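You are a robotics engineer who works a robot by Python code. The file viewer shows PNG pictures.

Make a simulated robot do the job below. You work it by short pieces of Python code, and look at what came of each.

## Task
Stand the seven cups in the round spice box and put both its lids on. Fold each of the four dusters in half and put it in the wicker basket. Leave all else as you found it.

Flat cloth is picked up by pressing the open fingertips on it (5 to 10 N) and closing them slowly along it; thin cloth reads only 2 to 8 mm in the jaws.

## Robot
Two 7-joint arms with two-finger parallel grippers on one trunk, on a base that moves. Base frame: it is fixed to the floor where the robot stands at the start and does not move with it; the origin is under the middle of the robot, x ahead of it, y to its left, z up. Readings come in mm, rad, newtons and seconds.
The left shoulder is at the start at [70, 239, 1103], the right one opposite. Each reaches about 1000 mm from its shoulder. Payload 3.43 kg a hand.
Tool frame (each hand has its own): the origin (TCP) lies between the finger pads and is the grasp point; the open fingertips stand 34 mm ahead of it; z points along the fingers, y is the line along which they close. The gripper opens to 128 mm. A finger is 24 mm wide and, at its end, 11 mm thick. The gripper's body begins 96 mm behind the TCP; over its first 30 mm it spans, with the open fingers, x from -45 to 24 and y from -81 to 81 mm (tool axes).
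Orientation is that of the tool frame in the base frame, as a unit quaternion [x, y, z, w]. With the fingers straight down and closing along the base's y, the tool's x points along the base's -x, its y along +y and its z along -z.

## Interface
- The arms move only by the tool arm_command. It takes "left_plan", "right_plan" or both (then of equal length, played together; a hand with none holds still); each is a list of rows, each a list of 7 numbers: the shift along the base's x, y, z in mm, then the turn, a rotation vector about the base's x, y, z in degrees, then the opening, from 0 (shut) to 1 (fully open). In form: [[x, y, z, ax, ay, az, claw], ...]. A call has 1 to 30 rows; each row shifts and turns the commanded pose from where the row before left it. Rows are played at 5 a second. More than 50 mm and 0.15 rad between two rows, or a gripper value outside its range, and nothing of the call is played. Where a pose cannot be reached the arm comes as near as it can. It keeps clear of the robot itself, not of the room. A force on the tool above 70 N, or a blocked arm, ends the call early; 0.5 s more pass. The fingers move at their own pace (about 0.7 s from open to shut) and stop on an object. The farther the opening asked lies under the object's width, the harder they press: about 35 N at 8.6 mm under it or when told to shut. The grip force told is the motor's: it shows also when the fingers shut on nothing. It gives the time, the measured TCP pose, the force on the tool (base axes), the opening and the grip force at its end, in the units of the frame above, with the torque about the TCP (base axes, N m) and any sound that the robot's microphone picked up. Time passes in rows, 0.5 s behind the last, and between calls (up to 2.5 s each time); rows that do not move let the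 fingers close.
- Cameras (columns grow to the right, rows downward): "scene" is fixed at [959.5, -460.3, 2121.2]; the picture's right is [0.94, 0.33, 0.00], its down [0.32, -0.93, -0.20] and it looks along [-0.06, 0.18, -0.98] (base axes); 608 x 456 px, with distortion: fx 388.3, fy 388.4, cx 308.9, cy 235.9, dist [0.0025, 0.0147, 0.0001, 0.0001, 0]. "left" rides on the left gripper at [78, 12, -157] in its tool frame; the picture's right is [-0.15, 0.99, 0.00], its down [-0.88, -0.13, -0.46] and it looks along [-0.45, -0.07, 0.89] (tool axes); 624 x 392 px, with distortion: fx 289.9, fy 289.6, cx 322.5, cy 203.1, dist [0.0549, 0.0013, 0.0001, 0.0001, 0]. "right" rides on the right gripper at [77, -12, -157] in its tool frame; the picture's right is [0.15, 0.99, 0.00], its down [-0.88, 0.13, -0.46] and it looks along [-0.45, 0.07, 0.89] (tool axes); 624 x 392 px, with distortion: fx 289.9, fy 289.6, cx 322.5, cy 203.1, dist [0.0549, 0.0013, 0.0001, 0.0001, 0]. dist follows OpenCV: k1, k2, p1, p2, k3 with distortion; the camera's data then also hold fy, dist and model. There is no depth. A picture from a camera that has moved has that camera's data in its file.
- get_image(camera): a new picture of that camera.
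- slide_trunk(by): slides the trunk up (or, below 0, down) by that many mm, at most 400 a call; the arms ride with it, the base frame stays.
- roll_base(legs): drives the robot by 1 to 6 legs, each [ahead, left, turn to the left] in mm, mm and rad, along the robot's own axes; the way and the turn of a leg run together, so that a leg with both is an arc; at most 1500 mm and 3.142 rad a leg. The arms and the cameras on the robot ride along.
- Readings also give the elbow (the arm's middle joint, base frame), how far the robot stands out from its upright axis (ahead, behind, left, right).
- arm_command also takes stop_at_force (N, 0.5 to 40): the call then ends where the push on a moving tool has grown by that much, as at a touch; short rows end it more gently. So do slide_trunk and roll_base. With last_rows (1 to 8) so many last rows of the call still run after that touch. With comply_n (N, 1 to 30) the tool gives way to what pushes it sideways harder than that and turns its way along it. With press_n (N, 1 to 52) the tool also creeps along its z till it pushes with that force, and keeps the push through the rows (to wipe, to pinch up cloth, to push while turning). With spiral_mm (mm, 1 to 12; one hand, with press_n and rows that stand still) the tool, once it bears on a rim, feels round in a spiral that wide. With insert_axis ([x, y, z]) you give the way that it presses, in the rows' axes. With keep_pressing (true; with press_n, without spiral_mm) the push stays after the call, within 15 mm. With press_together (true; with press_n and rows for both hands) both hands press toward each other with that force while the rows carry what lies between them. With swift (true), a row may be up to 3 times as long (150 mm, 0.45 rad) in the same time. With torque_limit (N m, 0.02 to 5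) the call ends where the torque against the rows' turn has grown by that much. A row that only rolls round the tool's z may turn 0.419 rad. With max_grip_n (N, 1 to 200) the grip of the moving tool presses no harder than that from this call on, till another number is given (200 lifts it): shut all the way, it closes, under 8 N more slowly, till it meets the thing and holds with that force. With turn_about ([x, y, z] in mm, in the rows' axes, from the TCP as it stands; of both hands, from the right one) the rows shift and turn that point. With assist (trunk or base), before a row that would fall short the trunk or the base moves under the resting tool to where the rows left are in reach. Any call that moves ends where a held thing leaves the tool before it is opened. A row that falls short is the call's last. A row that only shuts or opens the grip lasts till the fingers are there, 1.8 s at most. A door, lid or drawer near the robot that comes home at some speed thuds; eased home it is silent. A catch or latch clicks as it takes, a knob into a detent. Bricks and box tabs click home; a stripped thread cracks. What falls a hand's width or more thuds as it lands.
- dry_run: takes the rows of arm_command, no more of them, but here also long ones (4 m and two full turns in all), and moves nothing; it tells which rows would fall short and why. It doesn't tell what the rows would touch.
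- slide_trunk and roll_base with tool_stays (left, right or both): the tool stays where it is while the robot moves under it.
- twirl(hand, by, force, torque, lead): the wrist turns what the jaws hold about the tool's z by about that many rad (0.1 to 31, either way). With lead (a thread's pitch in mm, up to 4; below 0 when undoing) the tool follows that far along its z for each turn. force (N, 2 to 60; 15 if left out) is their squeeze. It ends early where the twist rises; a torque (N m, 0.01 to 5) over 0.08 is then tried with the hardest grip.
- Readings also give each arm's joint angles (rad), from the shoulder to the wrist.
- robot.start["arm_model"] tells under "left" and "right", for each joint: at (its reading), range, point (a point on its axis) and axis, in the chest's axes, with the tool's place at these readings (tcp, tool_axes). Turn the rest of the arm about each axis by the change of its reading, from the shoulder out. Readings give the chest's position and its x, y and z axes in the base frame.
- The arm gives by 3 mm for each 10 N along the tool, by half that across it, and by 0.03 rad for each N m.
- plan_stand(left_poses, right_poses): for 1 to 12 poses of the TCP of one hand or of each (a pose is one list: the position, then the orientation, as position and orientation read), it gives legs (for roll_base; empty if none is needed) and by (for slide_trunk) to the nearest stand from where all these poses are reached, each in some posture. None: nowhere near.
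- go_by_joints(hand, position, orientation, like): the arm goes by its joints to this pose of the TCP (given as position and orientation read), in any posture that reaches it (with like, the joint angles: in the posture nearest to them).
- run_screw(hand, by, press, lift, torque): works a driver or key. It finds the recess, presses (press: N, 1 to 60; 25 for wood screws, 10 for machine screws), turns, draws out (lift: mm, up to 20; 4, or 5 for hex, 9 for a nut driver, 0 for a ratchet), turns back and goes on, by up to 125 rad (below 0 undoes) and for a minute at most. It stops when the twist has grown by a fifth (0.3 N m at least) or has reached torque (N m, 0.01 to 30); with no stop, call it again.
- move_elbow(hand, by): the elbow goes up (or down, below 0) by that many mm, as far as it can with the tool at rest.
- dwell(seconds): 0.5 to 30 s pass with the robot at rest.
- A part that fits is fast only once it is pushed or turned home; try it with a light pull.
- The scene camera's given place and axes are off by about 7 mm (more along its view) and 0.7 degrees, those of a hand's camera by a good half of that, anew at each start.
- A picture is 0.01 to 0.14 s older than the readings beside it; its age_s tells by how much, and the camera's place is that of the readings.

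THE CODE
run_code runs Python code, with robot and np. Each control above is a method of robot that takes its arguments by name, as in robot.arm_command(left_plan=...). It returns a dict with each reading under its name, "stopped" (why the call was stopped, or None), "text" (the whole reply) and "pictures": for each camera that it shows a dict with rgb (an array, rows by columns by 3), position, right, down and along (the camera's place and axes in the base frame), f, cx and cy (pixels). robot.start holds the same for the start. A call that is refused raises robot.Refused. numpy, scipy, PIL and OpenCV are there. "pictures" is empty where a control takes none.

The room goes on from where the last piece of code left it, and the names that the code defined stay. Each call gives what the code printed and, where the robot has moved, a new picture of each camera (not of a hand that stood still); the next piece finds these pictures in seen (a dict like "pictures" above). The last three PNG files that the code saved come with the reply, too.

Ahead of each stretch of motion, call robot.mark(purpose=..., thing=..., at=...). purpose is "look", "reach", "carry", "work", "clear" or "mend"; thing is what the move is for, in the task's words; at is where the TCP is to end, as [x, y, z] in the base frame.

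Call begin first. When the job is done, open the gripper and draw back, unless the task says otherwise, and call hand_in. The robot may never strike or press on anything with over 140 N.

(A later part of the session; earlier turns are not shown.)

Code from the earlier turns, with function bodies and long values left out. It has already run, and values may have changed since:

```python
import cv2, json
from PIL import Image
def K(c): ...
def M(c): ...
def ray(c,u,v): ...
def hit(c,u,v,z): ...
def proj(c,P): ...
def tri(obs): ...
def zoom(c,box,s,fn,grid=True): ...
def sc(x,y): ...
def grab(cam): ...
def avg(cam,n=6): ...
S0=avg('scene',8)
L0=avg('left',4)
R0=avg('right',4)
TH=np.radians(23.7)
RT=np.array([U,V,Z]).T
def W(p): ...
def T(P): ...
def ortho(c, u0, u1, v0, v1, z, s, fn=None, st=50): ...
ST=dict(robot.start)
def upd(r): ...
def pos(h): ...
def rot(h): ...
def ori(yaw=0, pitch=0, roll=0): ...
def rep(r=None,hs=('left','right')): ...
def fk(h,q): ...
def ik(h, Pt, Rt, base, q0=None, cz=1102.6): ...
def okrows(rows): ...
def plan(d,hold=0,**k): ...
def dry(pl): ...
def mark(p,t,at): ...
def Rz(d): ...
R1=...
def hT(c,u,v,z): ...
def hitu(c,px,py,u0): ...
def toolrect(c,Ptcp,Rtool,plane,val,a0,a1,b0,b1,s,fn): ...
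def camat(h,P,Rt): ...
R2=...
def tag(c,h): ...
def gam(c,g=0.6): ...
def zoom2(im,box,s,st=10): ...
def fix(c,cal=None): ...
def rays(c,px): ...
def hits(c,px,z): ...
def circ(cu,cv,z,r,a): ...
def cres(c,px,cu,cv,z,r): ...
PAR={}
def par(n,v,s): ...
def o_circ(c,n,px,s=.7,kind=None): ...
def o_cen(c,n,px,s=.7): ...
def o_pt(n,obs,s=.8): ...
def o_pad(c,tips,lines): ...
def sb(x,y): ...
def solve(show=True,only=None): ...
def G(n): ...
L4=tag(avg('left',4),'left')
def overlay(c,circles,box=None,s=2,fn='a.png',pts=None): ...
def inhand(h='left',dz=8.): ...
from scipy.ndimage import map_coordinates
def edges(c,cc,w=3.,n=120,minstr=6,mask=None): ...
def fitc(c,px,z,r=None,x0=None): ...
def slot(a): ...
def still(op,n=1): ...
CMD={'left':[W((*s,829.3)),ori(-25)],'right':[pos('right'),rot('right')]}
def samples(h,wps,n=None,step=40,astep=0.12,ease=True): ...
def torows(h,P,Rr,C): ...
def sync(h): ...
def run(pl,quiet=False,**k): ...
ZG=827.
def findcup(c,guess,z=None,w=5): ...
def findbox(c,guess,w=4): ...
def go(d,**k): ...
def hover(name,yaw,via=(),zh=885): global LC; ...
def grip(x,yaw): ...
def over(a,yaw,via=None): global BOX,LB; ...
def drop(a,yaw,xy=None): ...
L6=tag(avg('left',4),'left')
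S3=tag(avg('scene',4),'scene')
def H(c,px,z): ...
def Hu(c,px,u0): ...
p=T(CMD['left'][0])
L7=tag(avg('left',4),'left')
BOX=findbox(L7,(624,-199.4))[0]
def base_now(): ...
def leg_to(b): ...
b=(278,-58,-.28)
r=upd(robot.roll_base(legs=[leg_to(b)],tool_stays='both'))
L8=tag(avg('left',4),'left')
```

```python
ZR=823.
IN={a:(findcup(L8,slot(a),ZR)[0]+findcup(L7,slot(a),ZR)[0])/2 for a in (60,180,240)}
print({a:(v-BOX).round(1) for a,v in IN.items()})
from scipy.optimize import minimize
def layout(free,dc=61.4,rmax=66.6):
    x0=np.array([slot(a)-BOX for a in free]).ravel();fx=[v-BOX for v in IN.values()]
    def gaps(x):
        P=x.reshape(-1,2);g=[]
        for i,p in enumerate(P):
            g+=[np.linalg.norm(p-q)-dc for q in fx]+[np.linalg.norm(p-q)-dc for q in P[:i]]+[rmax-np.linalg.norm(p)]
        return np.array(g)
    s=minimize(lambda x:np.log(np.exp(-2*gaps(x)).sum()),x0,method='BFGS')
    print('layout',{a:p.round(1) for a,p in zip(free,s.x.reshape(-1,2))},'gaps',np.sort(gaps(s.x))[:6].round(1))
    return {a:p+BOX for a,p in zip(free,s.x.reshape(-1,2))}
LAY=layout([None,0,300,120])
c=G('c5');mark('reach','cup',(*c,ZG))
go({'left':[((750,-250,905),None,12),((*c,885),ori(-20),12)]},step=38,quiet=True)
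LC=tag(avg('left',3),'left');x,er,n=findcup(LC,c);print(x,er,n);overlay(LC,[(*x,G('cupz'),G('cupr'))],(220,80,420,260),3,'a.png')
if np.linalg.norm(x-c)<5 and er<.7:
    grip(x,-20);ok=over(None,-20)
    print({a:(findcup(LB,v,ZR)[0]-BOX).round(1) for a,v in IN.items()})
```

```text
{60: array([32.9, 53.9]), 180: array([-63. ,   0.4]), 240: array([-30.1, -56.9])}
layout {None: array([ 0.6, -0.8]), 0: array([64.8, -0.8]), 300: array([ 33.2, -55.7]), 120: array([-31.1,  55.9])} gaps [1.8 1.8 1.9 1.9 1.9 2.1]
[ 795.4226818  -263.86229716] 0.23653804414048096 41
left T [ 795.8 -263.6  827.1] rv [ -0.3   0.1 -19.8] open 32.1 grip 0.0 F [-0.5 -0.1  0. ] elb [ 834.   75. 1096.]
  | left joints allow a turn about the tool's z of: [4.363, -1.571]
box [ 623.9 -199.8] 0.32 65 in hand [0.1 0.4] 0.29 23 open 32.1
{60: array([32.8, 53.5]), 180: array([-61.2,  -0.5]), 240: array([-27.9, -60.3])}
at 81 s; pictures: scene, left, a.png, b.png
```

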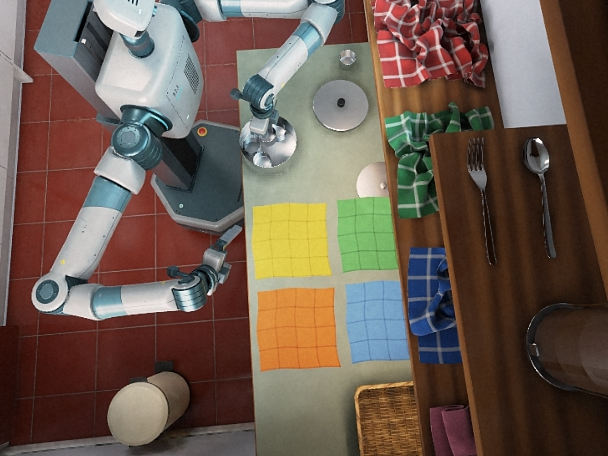

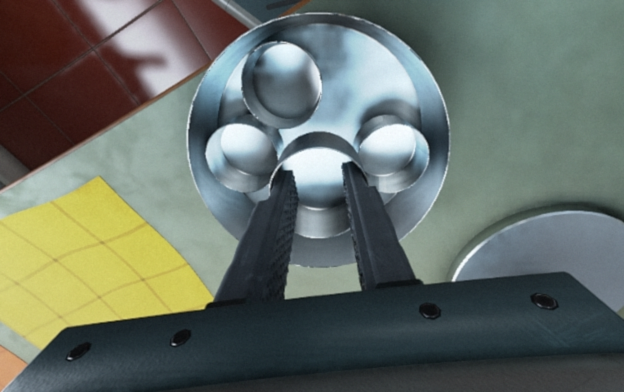

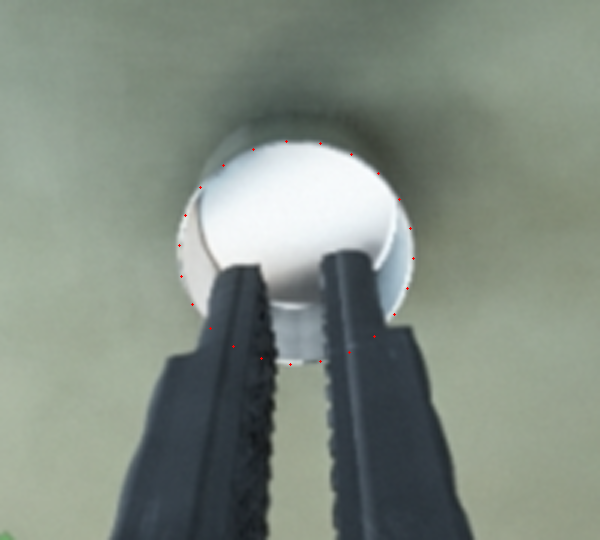

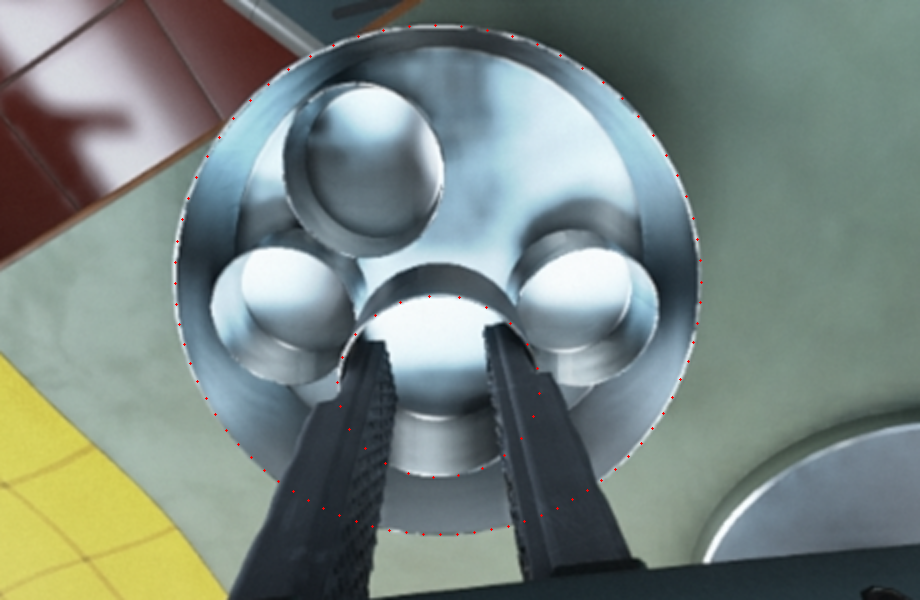

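```python
def remeasure(c):
    for a in IN:
        x=IN[a]
        for _ in range(2): x,er,n=findcup(c,x,ZR,3)
        print(a,(x-BOX).round(1),round(er,2),n,end=' | ')
        if er<.5 and n>=18 and np.linalg.norm(x-IN[a])<6: IN[a]=x
    print()
remeasure(LB);LAY=layout([None,0,300,120],rmax=66.8)
overlay(LB,[(*v,ZR,G('cupr')) for v in IN.values()],(180,0,470,280),4,'b.png')
ZP=831.8
def drop2(a,yaw,wps):
    go({'left':[(p,ori(yaw),40) for p in wps]},step=14,hold=1)
    assert abs(ST['left_force'][2])<7
    IN[a]=np.array(wps[-1][:2]);mark('clear','cup',wps[-1]);run({'left_plan':still(12)},quiet=True)
t=LAY[None];o=np.array([4,-2.5])
drop2(None,-20,[(*(t+o),878),(*(t+o),848),(*t,838),(*t,ZP)])
```

```text
60 [32.8 53.4] 0.27 33 | 180 [-61.2  -0.5] 0.25 31 | 240 [-28.  -60.3] 0.27 36 | 
layout {None: array([ 1.8, -1.7]), 0: array([65.4, -0.5]), 300: array([ 34.8, -55.5]), 120: array([-31.2,  56.1])} gaps [1.3 1.4 1.5 1.6 1.6 1.6]
left T [ 626.2 -201.   831.8] rv [ -0.3   0.1 -19.8] open 32.3 grip 0.1 F [-0.1 -0.2 -0.6] elb [ 833.   67. 1103.]
  | left joints allow a turn about the tool's z of: [4.887, -1.047]
at 87 s; pictures: scene, left, b.png
```

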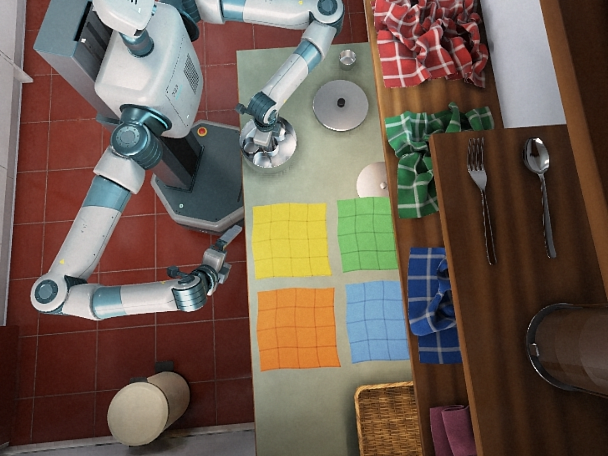

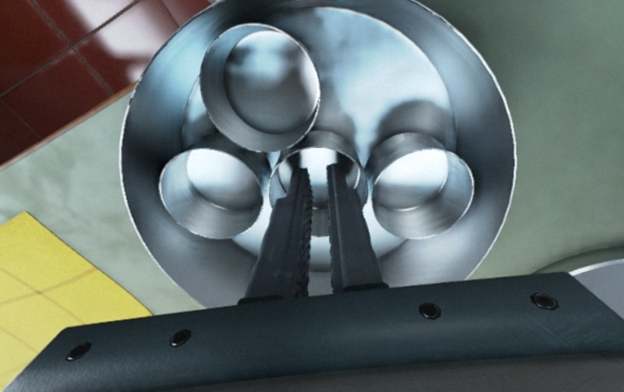

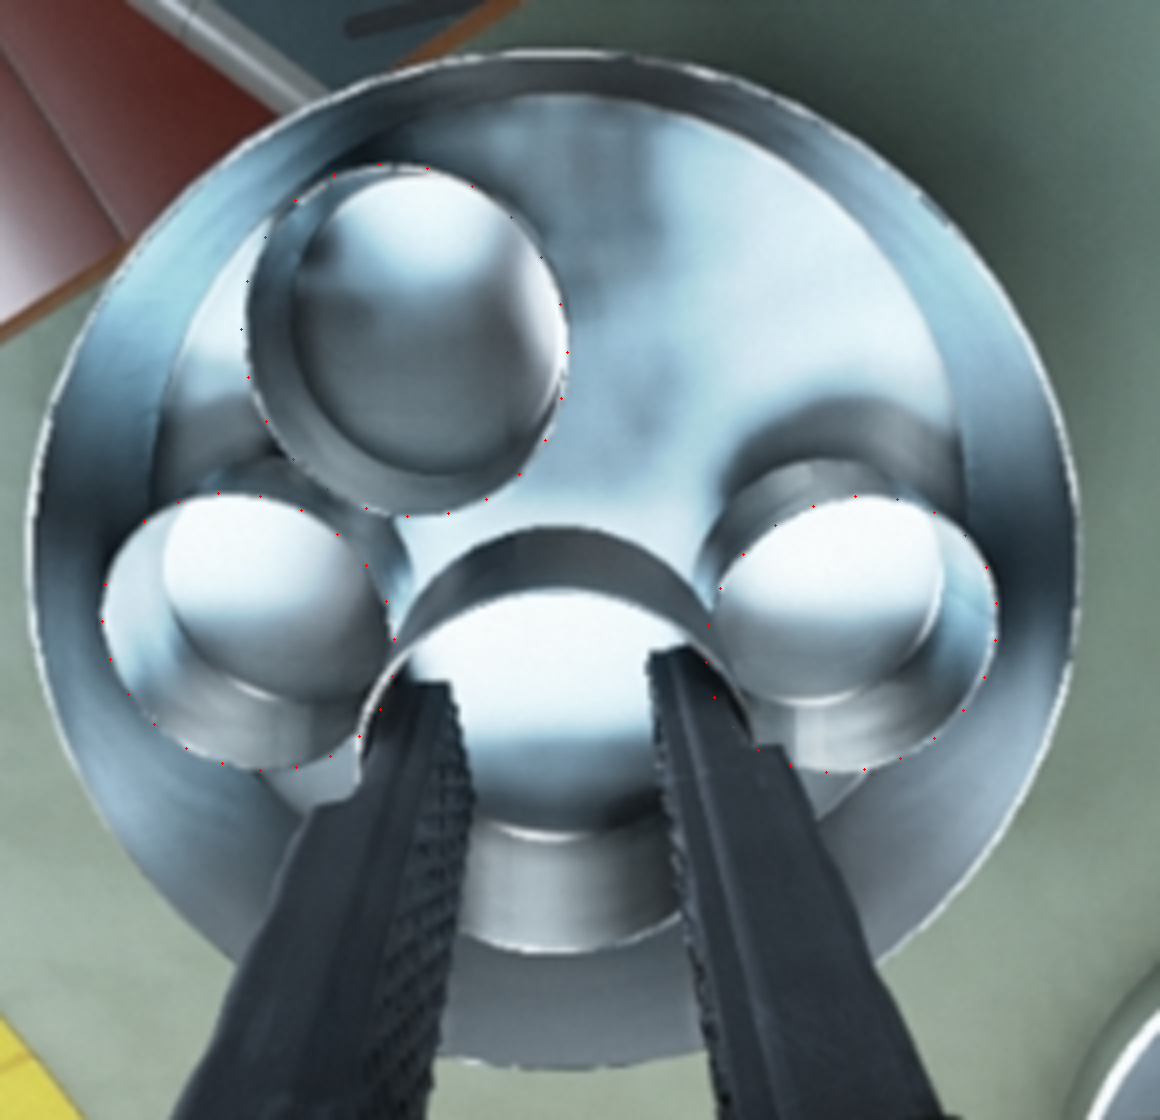

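```python
print('knob top',T(tri([(fix(S0),*sc(606,407)),(fix(R2),492.7,166.7),(fix(R1),543.5,90.5),(fix(L4),604,277)])[0]))
c=G('c6');p=T(CMD['left'][0]);mark('reach','cup',(*c,ZG))
go({'left':[((*p[:2],880),None,12),((p[0]+40,p[1]+15,903),None,12),((780,-130,900),None,12),((900,-80,884),None,12),((*c,882),ori(0),12)]},step=40)
LC=tag(avg('left',3),'left');x,er,n=findcup(LC,c,w=8);print(c,x,er,n);x7=findcup(LC,G('c7'),w=8);print(x7)
_=overlay(LC,[(*x,G('cupz'),G('cupr')),(*x7[0],G('cupz'),G('cupr'))],(220,60,560,260),3,'a.png')
```

```text
knob top [896.54844602 -49.31849465 815.11097022]
left T [1119.6   12.7  881.5] rv [-0.1  0.1  0.2] open 11.8 grip 0.1 F [-0.3 -0.6 -0.4] elb [ 837.  206. 1115.]
  | left joints allow a turn about the tool's z of: [3.665, -2.269]
[1119.31658245   11.66171469] [1122.58491959   14.08843965] 0.5865726320980098 30
(array([1152.05159464,  145.45558068]), np.float64(0.1584370196438769), 10)
at 92 s; pictures: scene, left, a.png
```

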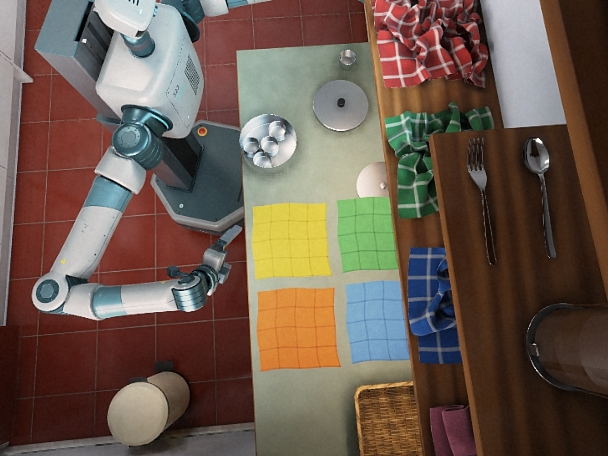

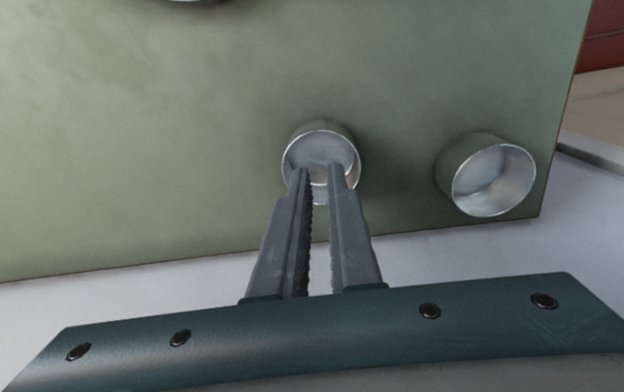

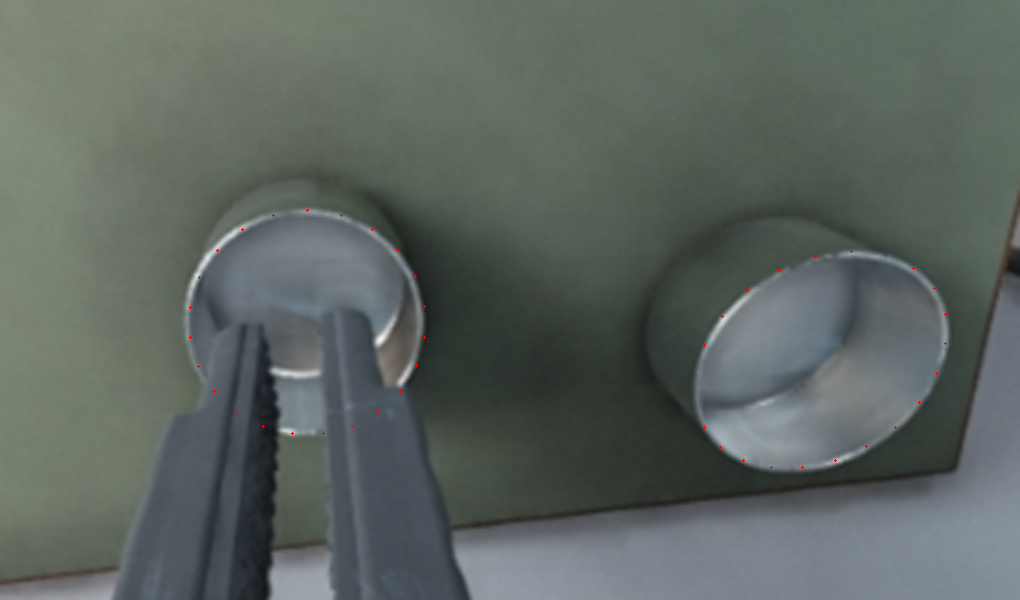

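```python
print('back edge',H(LC,[(100,272),(450,227)],778.5));PAR['c7'][0]=x7[0]
def over2(a,yaw,via):
    global LB,BOX
    t=LAY[a];e=(t-BOX)/np.linalg.norm(t-BOX);s=t-4.5*e;mark('carry','cup',(*t,ZP))
    go({'left':[*via,((*s,911),ori(yaw),40)]},step=36,quiet=True)
    LB=tag(avg('left',3),'left');x,er,n=findbox(LB,BOX)
    p=T(pos('left'));y,e2,n2=findcup(LB,p[:2],p[2]-8,3)
    print('box',x.round(1),BOX.round(1),round(er,2),n,'in hand',(y-p[:2]).round(1),round(e2,2),n2,'open',ST['left_opening'],'tcp err',(p[:2]-s).round(1))
    remeasure(LB)
    overlay(LB,[(*x,G('boxz'),G('boxr')),inhand()]+[(*v,ZR,G('cupr')) for v in IN.values()],(130,0,510,280),3,'b.png')
grip(x,0)
over2(300,-38,[((1105,0,862),None,40),((900,-125,878),ori(-20),40),((790,-200,908),None,40)])
```

```text
back edge [[1222.8 -243.6  778.5]
 [1218.5  133.2  778.5]]
left T [1122.5   14.8  826.5] rv [0.  0.2 0.2] open 32.1 grip 0.1 F [-0.4 -0.2  0.3] elb [ 838.  201. 1088.]
  | left joints allow a turn about the tool's z of: [3.665, -2.269]
box [ 622.9 -199.6] [ 623.9 -199.6] 0.27 33 in hand [ 0.8 -0.4] 0.28 19 open 32.3 tcp err [0.5 0. ]
60 [32.8 53.8] 0.26 36 | 180 [-63.   -1.6] 0.35 13 | 240 [-28.5 -61. ] 0.19 10 | None [ 1.2 -2. ] 0.33 23 |
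at 104 s; pictures: scene, left, b.png
```

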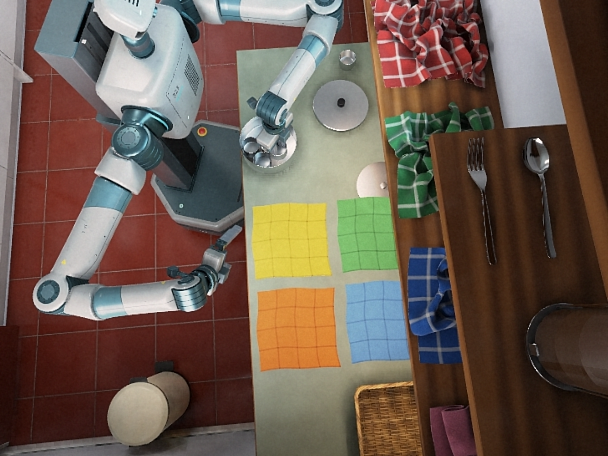

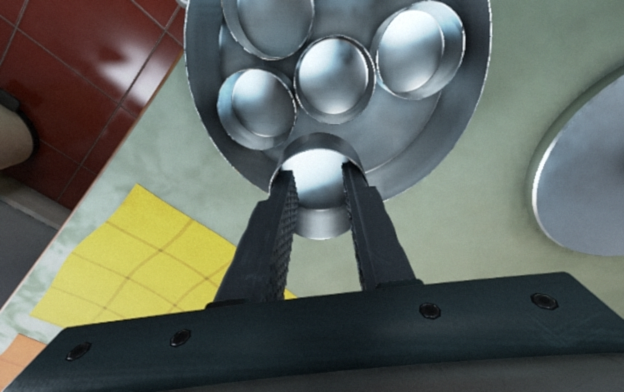

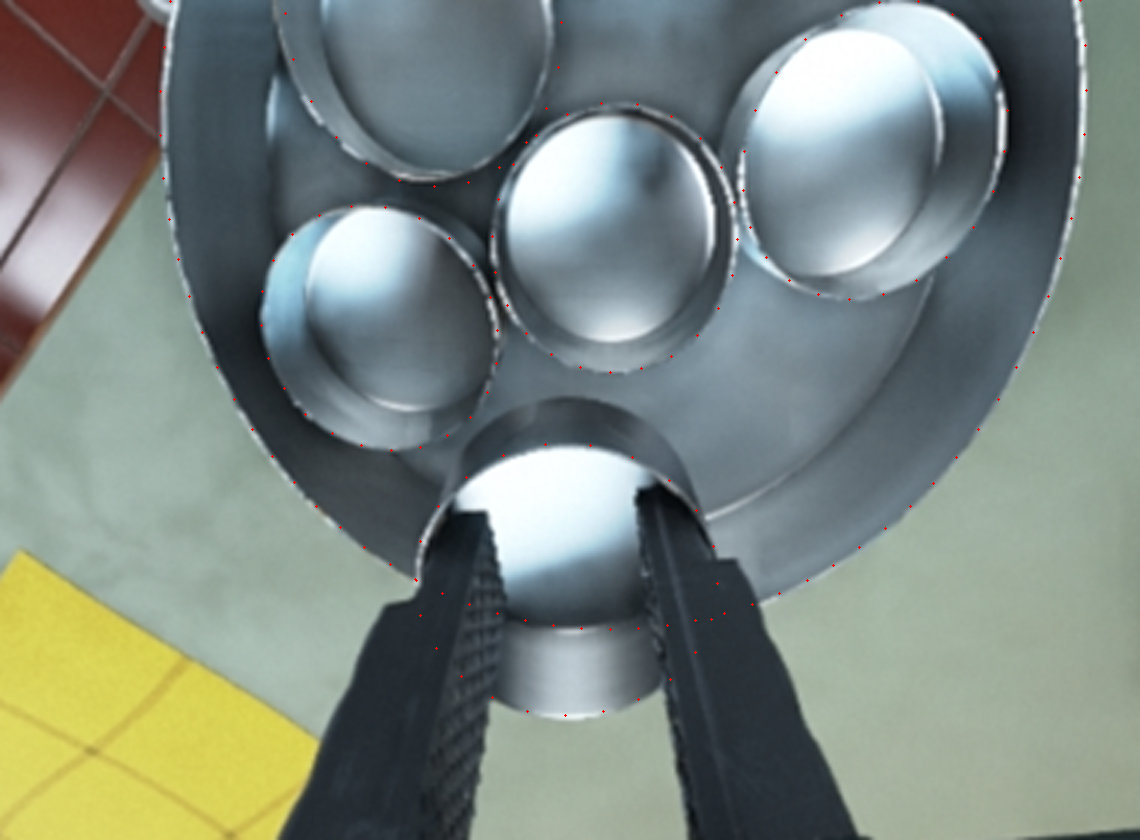

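```python
BOX=np.array([623.4,-199.6]);LAY=layout([0,300,120],dc=61.2,rmax=66.6)
def put(a,yaw,corr,tan=0.):
    t=LAY[a];e=(t-BOX)/np.linalg.norm(t-BOX);g=np.array([-e[1],e[0]])*tan;t=t-np.array(corr)
    wps=[(*(t-4*e+g),893),(*(t+g),877),(*(t+g),850),(*t,839),(*t,ZP)]
    go({'left':[(p,ori(yaw),40) for p in wps]},step=11,hold=1)
    assert abs(ST['left_force'][2])<7
    IN[a]=LAY[a].copy();mark('clear','cup',wps[-1]);run({'left_plan':still(12)},quiet=True)
put(300,-38,(1.1,-.3),3.5)
LB=tag(avg('left',3),'left');print(findbox(LB,BOX));remeasure(LB)
_=overlay(LB,[(*BOX,G('boxz'),G('boxr'))]+[(*v,ZR,G('cupr')) for v in IN.values()],(110,0,560,280),3,'b.png')
```

```text
layout {0: array([65.2, -0.2]), 300: array([ 35. , -55.2]), 120: array([-30.7,  56. ])} gaps [1.2 1.4 1.5 1.5 1.5 1.6]
left T [ 657.5 -254.3  831.9] rv [ -0.1   0.  -38. ] open 32.5 grip 0.0 F [-0.7  0.2 -0.4] elb [ 828.   40. 1095.]
  | left joints allow a turn about the tool's z of: [4.538, -1.396]
(array([ 622.76359949, -200.26316116]), np.float64(0.3199567487634596), 34)
60 [33.6 53.8] 0.19 26 | 180 [-64.2  -1. ] 0.12 8 | 240 [-28.2 -59.1] 0.0 2 | None [ 1.6 -4.7] 0.43 5 | 300 [ 32.3 -54.9] 0.0 2 |
at 109 s; pictures: scene, left, b.png
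```

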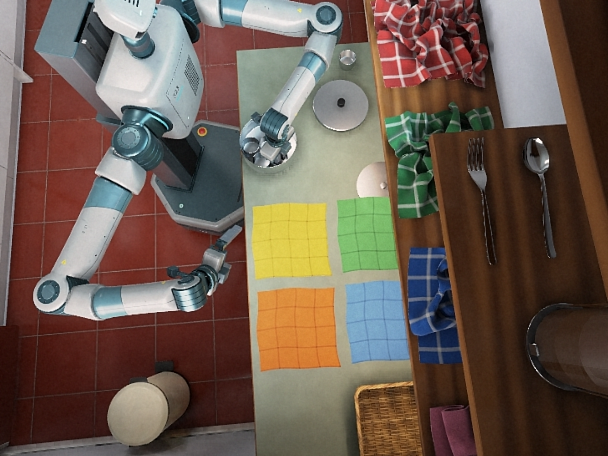

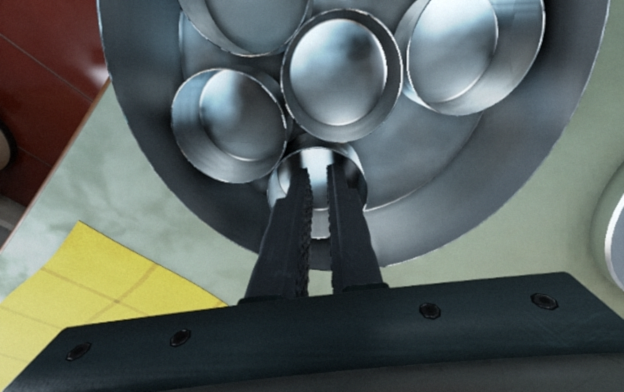

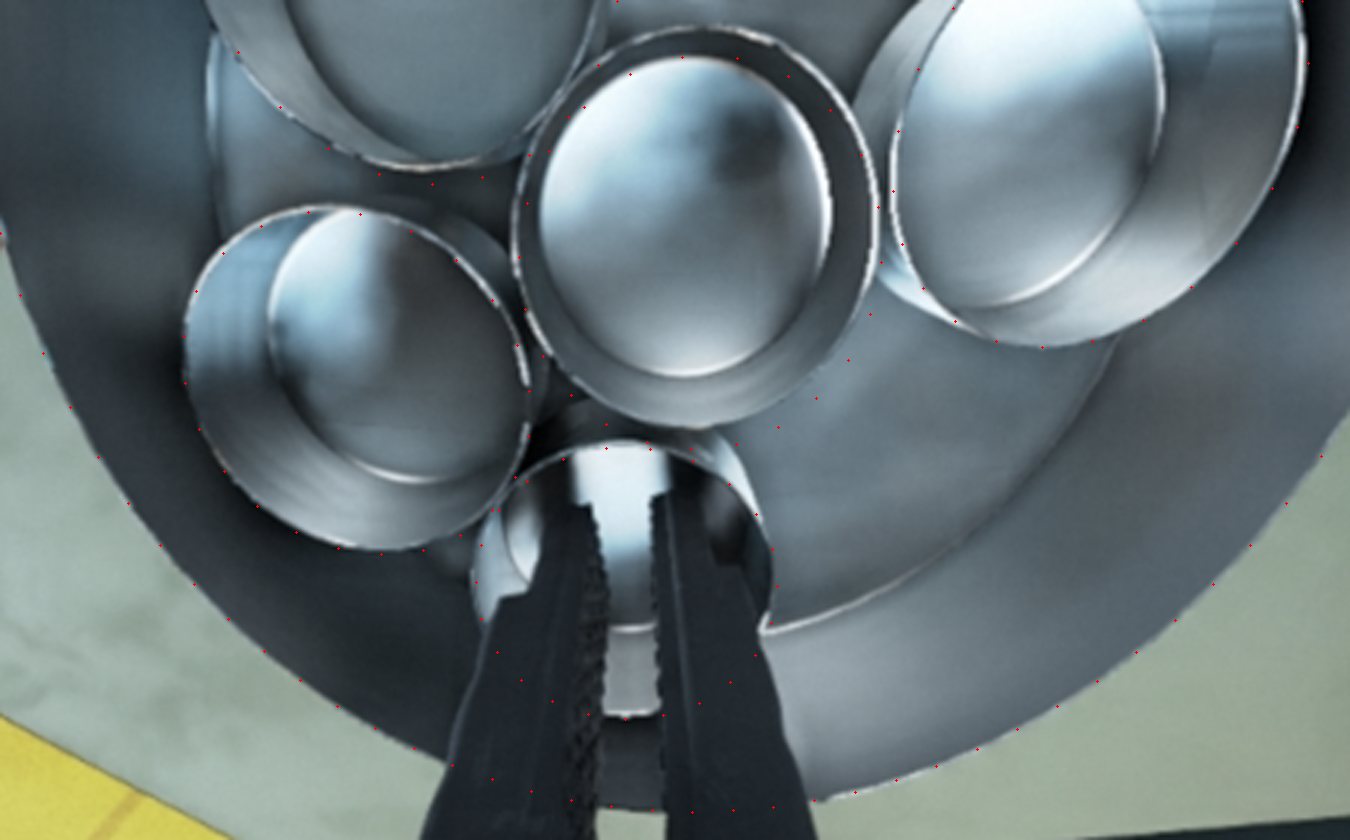

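```python
def gmask(c,held=False):
    m=np.ones(c['rgb'].shape[:2],np.uint8)
    cv2.fillPoly(m,[np.array([(0,372),(64,323),(570,268),(624,310),(624,392),(0,392)])],0)
    if held: cv2.fillPoly(m,[np.array([(200,312),(254,198),(268,170),(295,132),(345,130),(370,175),(380,186),(422,290)])],0)
    else: cv2.fillPoly(m,[np.array([(238,305),(272,195),(290,164),(345,158),(360,188),(390,292)])],0)
    return m
def rimfit(c,guess,z,r,rng=7,held=False,other=None):
    f=fix(c);g=cv2.cvtColor(c['rgb'],cv2.COLOR_RGB2GRAY).astype(np.float32)
    rd=np.clip(np.abs(cv2.GaussianBlur(g,(0,0),.6)-cv2.GaussianBlur(g,(0,0),1.6)),0,12)
    rp=np.clip(cv2.GaussianBlur(g,(0,0),.6)-cv2.GaussianBlur(g,(0,0),1.6),-4,12)
    m=gmask(c,held) if c['h']=='left' and held is not None else np.ones(g.shape,np.uint8)
    im=rp*m;a=np.linspace(0,2*np.pi,120 if r<50 else 300,endpoint=False)
    def sc_(x): q=proj(f,circ(x[0],x[1],z,r,a));return map_coordinates(im,[q[:,1],q[:,0]],order=1).mean()
    gs=np.arange(-rng,rng+.1,.7);best=max(((sc_(guess+np.array([i,j])),i,j) for i in gs for j in gs))
    s=minimize(lambda x:-sc_(x),guess+np.array(best[1:]),method='Nelder-Mead',options=dict(xatol=.02,initial_simplex=guess+np.array(best[1:])+np.array([[0,0],[.4,0],[0,.4]])))
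    return s.x,-s.fun
for r_ in (29.6,30,30.3,30.6): print(r_,[round(rimfit(LB,IN[a],ZR,r_)[1],2) for a in (None,240,60)])
for z_ in (821,822,823,824): print(z_,[round(rimfit(LB,IN[a],z_,30.1)[1],2) for a in (None,240,60)])
for r_ in (97.5,98,98.5,99): print(r_,rimfit(LB,BOX,G('boxz'),r_,3))
def remeasure(c,held=False,rng=6):
    global BOX
    b,sb_=rimfit(c,BOX,G('boxz'),98.4,rng,held);print('box',b.round(1),round(sb_,1));
    if sb_>1: BOX=b
    for a in IN:
        x,q=rimfit(c,IN[a],ZR,30.1,rng,held);print(a,(x-BOX).round(1),round(q,1),end=' | ')
        if q>1.8: IN[a]=x
    print()
    overlay(c,[(*BOX,G('boxz'),98.4)]+[(*v,ZR,30.1) for v in IN.values()],(110,0,560,290),3,'b.png')
remeasure(LB)
```

```text
29.6 [np.float64(3.72), np.float64(5.1), np.float64(4.11)]
30 [np.float64(7.44), np.float64(8.81), np.float64(4.58)]
30.3 [np.float64(9.65), np.float64(9.72), np.float64(5.93)]
30.6 [np.float64(8.68), np.float64(8.3), np.float64(6.32)]
821 [np.float64(4.26), np.float64(6.37), np.float64(4.5)]
822 [np.float64(6.31), np.float64(8.17), np.float64(4.26)]
823 [np.float64(8.55), np.float64(9.39), np.float64(5.01)]
824 [np.float64(9.62), np.float64(9.73), np.float64(5.89)]
97.5 (array([ 624.09778671, -202.22836456]), np.float64(2.446560859680176))
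98 (array([ 624.28708168, -201.68834603]), np.float64(2.6385109424591064))
98.5 (array([ 624.30951108, -200.90584961]), np.float64(4.0357584953308105))
99 (array([ 623.71099401, -200.54757414]), np.float64(3.5699381828308105))
box [ 624.4 -200.9] 3.8
60 [32.4 54.5] 5.0 | 180 [-64.1   0.6] 2.8 | 240 [-29.1 -57.8] 9.4 | None [-3.   1.7] 8.6 | 300 [ 33.  -52.5] 3.8 |
at 109 s; pictures: b.png
```

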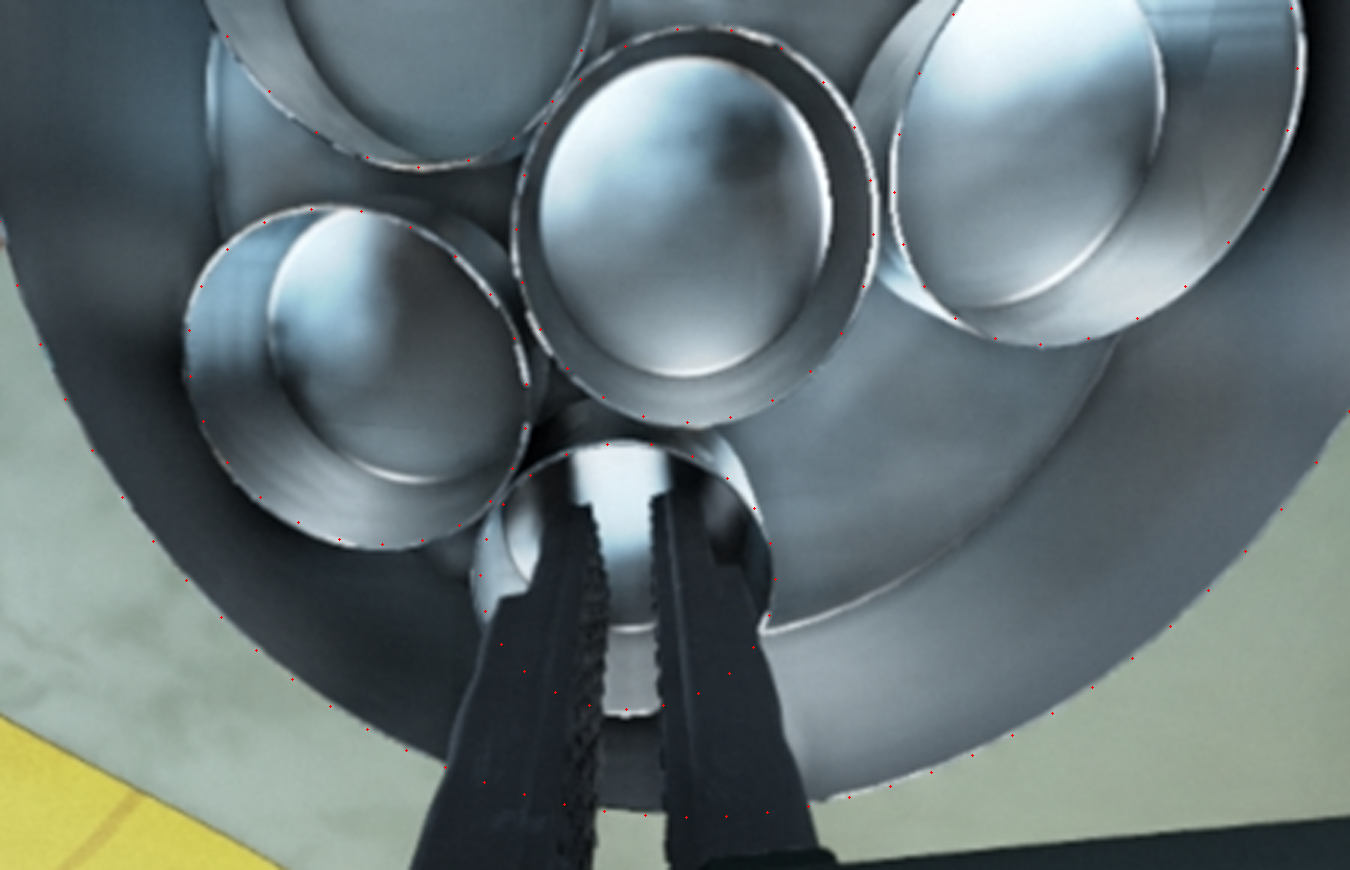

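```python
BOX=np.array([622.9,-200.1])
def remeasure(c,held=False,rng=6):
    global BOX
    x=BOX
    for ww in (4,2):
        e=edges(c,(x[0],x[1],G('boxz'),G('boxr')),w=ww,n=200);m=gmask(c,held);m=cv2.erode(m,np.ones((7,7),np.uint8));e=e[m[e[:,1].round().astype(int).clip(0,391),e[:,0].round().astype(int).clip(0,623)]>0]
        x,er=fitc(c,e,G('boxz'),G('boxr')+.1,x[:2])
    print('box',x[:2].round(1),round(er,2),len(e))
    if er<.6: BOX=x[:2]
    for a in IN:
        x,q=rimfit(c,IN[a],ZR,30.35,rng,held);print(a,(x-BOX).round(1),round(q,1),end=' | ')
        if q>1.8: IN[a]=x
    print()
    overlay(c,[(*BOX,G('boxz'),98.8)]+[(*v,ZR,30.35) for v in IN.values()],(110,0,560,290),3,'b.png')
t=np.array([653.3,-257.0]);mark('work','fifth cup',(*t,ZP))
pl=plan({'left':[((*t,ZP+.3),None,27)]},step=3,ease=False);pl['left_plan']+=still(30,1)+still(33,1)+still(12)
r=run(pl)
IN[300]=t+[.5,-.3];LB=tag(avg('left',3),'left');remeasure(LB)
```

```text
left T [ 654.  -256.9  831.6] rv [  0.    0.1 -38. ] open 13.7 grip 0.1 F [-0.2 -0.1 -0.4] elb [ 826.   35. 1099.]
  | left joints allow a turn about the tool's z of: [4.538, -1.396]
box [ 622.8 -199.2] 0.18 84
60 [33.4 53.1] 5.9 | 180 [-62.9  -0.8] 3.1 | 240 [-29.9 -58.6] 10.0 | None [-1.6  0. ] 9.8 | 300 [ 31.7 -57.4] 3.7 |
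at 111 s; pictures: scene, left, b.png
```

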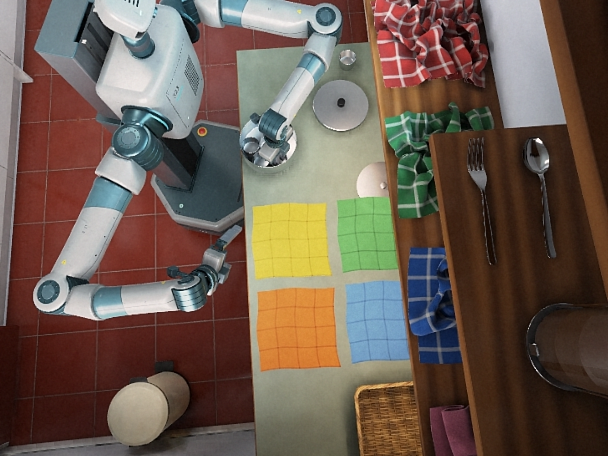

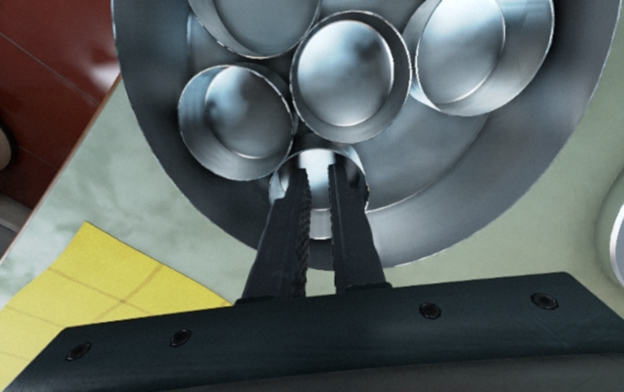

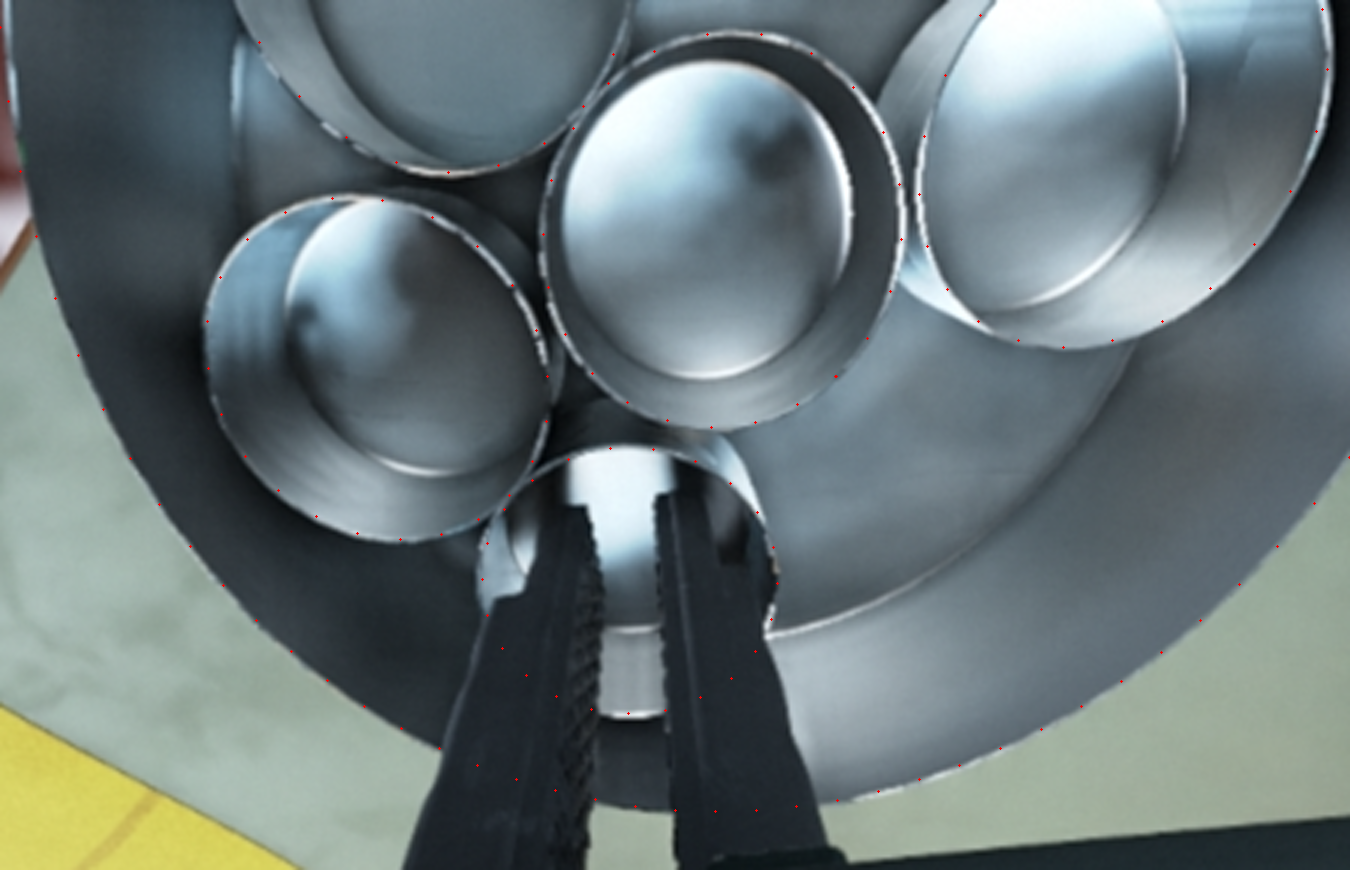

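```python
c=G('c7');p=T(CMD['left'][0]);mark('reach','cup',(*c,ZG))
go({'left':[((*p[:2],880),None,12),((p[0]+35,p[1]+28,903),None,12),((780,-155,900),None,12),((900,-55,884),None,12),((*c,882),ori(0),12)]},step=42)
LC=tag(avg('left',3),'left');x,q=rimfit(LC,c,G('cupz'),30.35);print(c,x,q)
overlay(LC,[(*x,G('cupz'),30.35)],(220,60,420,260),3,'a.png')
def over2(a,yaw,via):
    global LB,CORR
    t=LAY[a];e=(t-BOX)/np.linalg.norm(t-BOX);s=t-4.5*e;mark('carry','cup',(*t,ZP))
    go({'left':[*via,((*s,911),ori(yaw),40)]},step=36,quiet=True)
    LB=tag(avg('left',3),'left');p=T(pos('left'));y,e2,n2=findcup(LB,p[:2],p[2]-8,3);CORR=y-s
    print('in hand',(y-p[:2]).round(1),round(e2,2),n2,'open',ST['left_opening'],'tcp err',(p[:2]-s).round(1));remeasure(LB,True,4)
if np.linalg.norm(x-c)<4 and q>2:
    LAY=layout([0,120],dc=61.2,rmax=66.6);grip(x,0)
    over2(0,-8,[((1135,133,862),None,40),((1020,45,880),None,40),((900,-42,883),None,40),((800,-115,908),None,40)])
```

```text
left T [1153.1  145.9  882. ] rv [0.1 0.1 0.1] open 13.7 grip 0.2 F [-1.  -0.2 -0.2] elb [ 829.  251. 1115.]
  | left joints allow a turn about the tool's z of: [3.316, -2.618]
[1152.05159464  145.45558068] [1152.48396812  145.98805186] 6.413619518280029
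layout {0: array([64.1, -2.6]), 120: array([-31.4,  56.1])} gaps [2.3 2.3 2.4 2.4 2.4 3.6]
left T [1153.2  146.1  826.8] rv [0.1 0.1 0.1] open 31.5 grip 0.0 F [-0.5 -0.2 -0.4] elb [ 829.  249. 1084.]
  | left joints allow a turn about the tool's z of: [3.316, -2.618]
in hand [-1.7 -0.5] 0.42 20 open 31.7 tcp err [-0.1  0.1]
box [ 622.9 -199.6] 0.3 90
60 [33.7 53.4] 8.3 | 180 [-63.3  -0.6] 3.7 | 240 [-30.  -58.5] 8.5 | None [-1.7  0.3] 8.4 | 300 [ 31.7 -57.6] 8.0 |
at 128 s; pictures: scene, left, a.png, b.png
```

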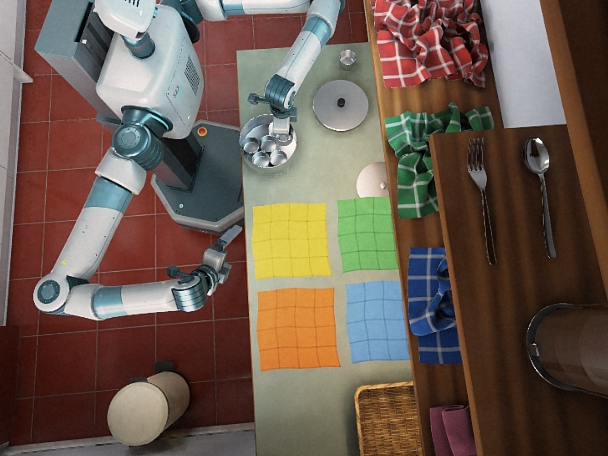

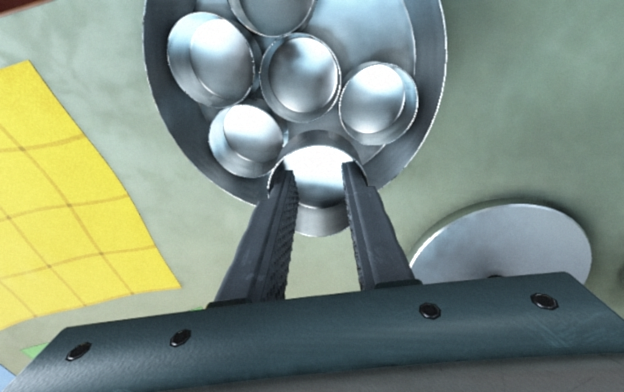

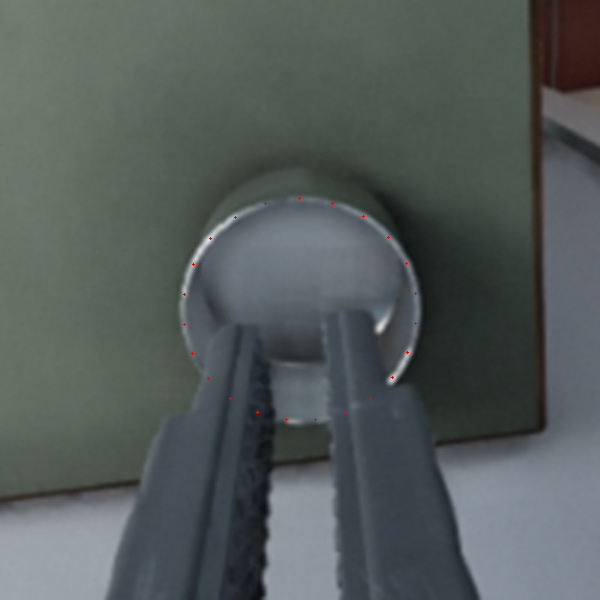

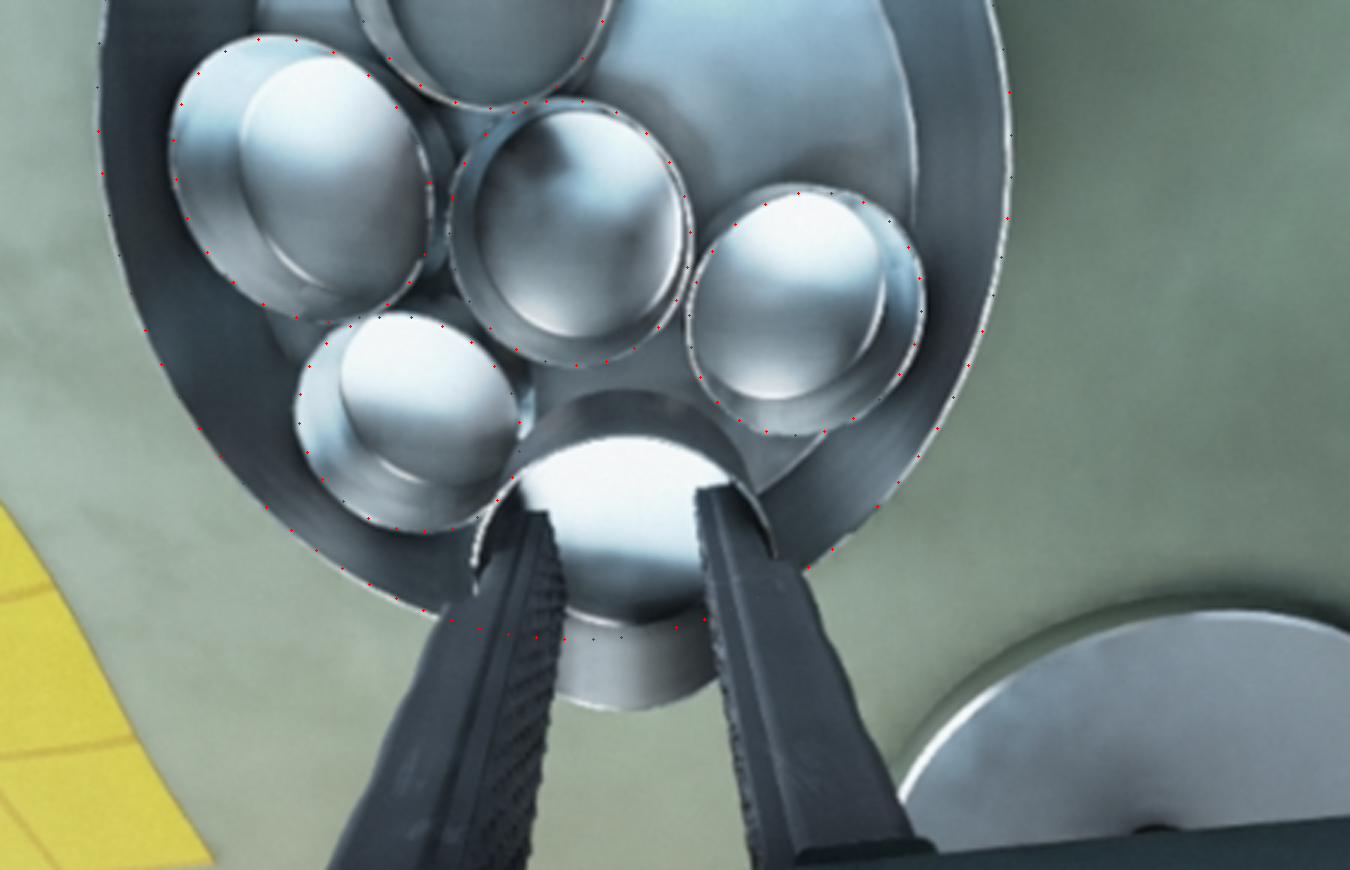

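```python
RB=tag(avg('right',4),'right');p=T(pos('left'))
def ridge(c):
    g=cv2.cvtColor(c['rgb'],cv2.COLOR_RGB2GRAY).astype(np.float32);return np.clip(cv2.GaussianBlur(g,(0,0),.6)-cv2.GaussianBlur(g,(0,0),1.6),-4,12)
def held():
    global RB
    RB=tag(avg('right',4),'right');p=T(pos('left'))
    for dz in (6,8,10,12):
        y=findcup(LB,p[:2],p[2]-dz,3);yr=rimfit(RB,y[0],p[2]-dz,30.35,4,None);print(dz,(y[0]-p[:2]).round(1),round(y[1],2),(yr[0]-p[:2]).round(1),round(yr[1],1))
    y=findcup(LB,p[:2],p[2]-8,3)[0];q=proj(fix(RB),W(p-[0,0,25]))[0].astype(int)
    cs=[(*y,p[2]-8,30.7),(*y,p[2]-49,30.7)]
    a=overlay(RB,cs+[(*BOX,G('boxz'),98.8)],(q[0]-60,max(0,q[1]-60),q[0]+60,max(0,q[1]-60)+130),6,None);b=overlay(LB,cs,(255,120,385,250),6,None)
    Image.fromarray(np.hstack([a,b])).save('a.png')
held()
```

```text
6 [-2.3  0.3] 0.1 [-6.8 -3.5] 5.1
8 [-1.7 -0.5] 0.42 [-3.8  1.2] 4.9
10 [-1.  -2.4] 0.62 [1.3 3. ] 3.6
12 [-0.2 -3.6] 0.88 [5.2 7.1] 3.3
at 130 s; pictures: a.png
```

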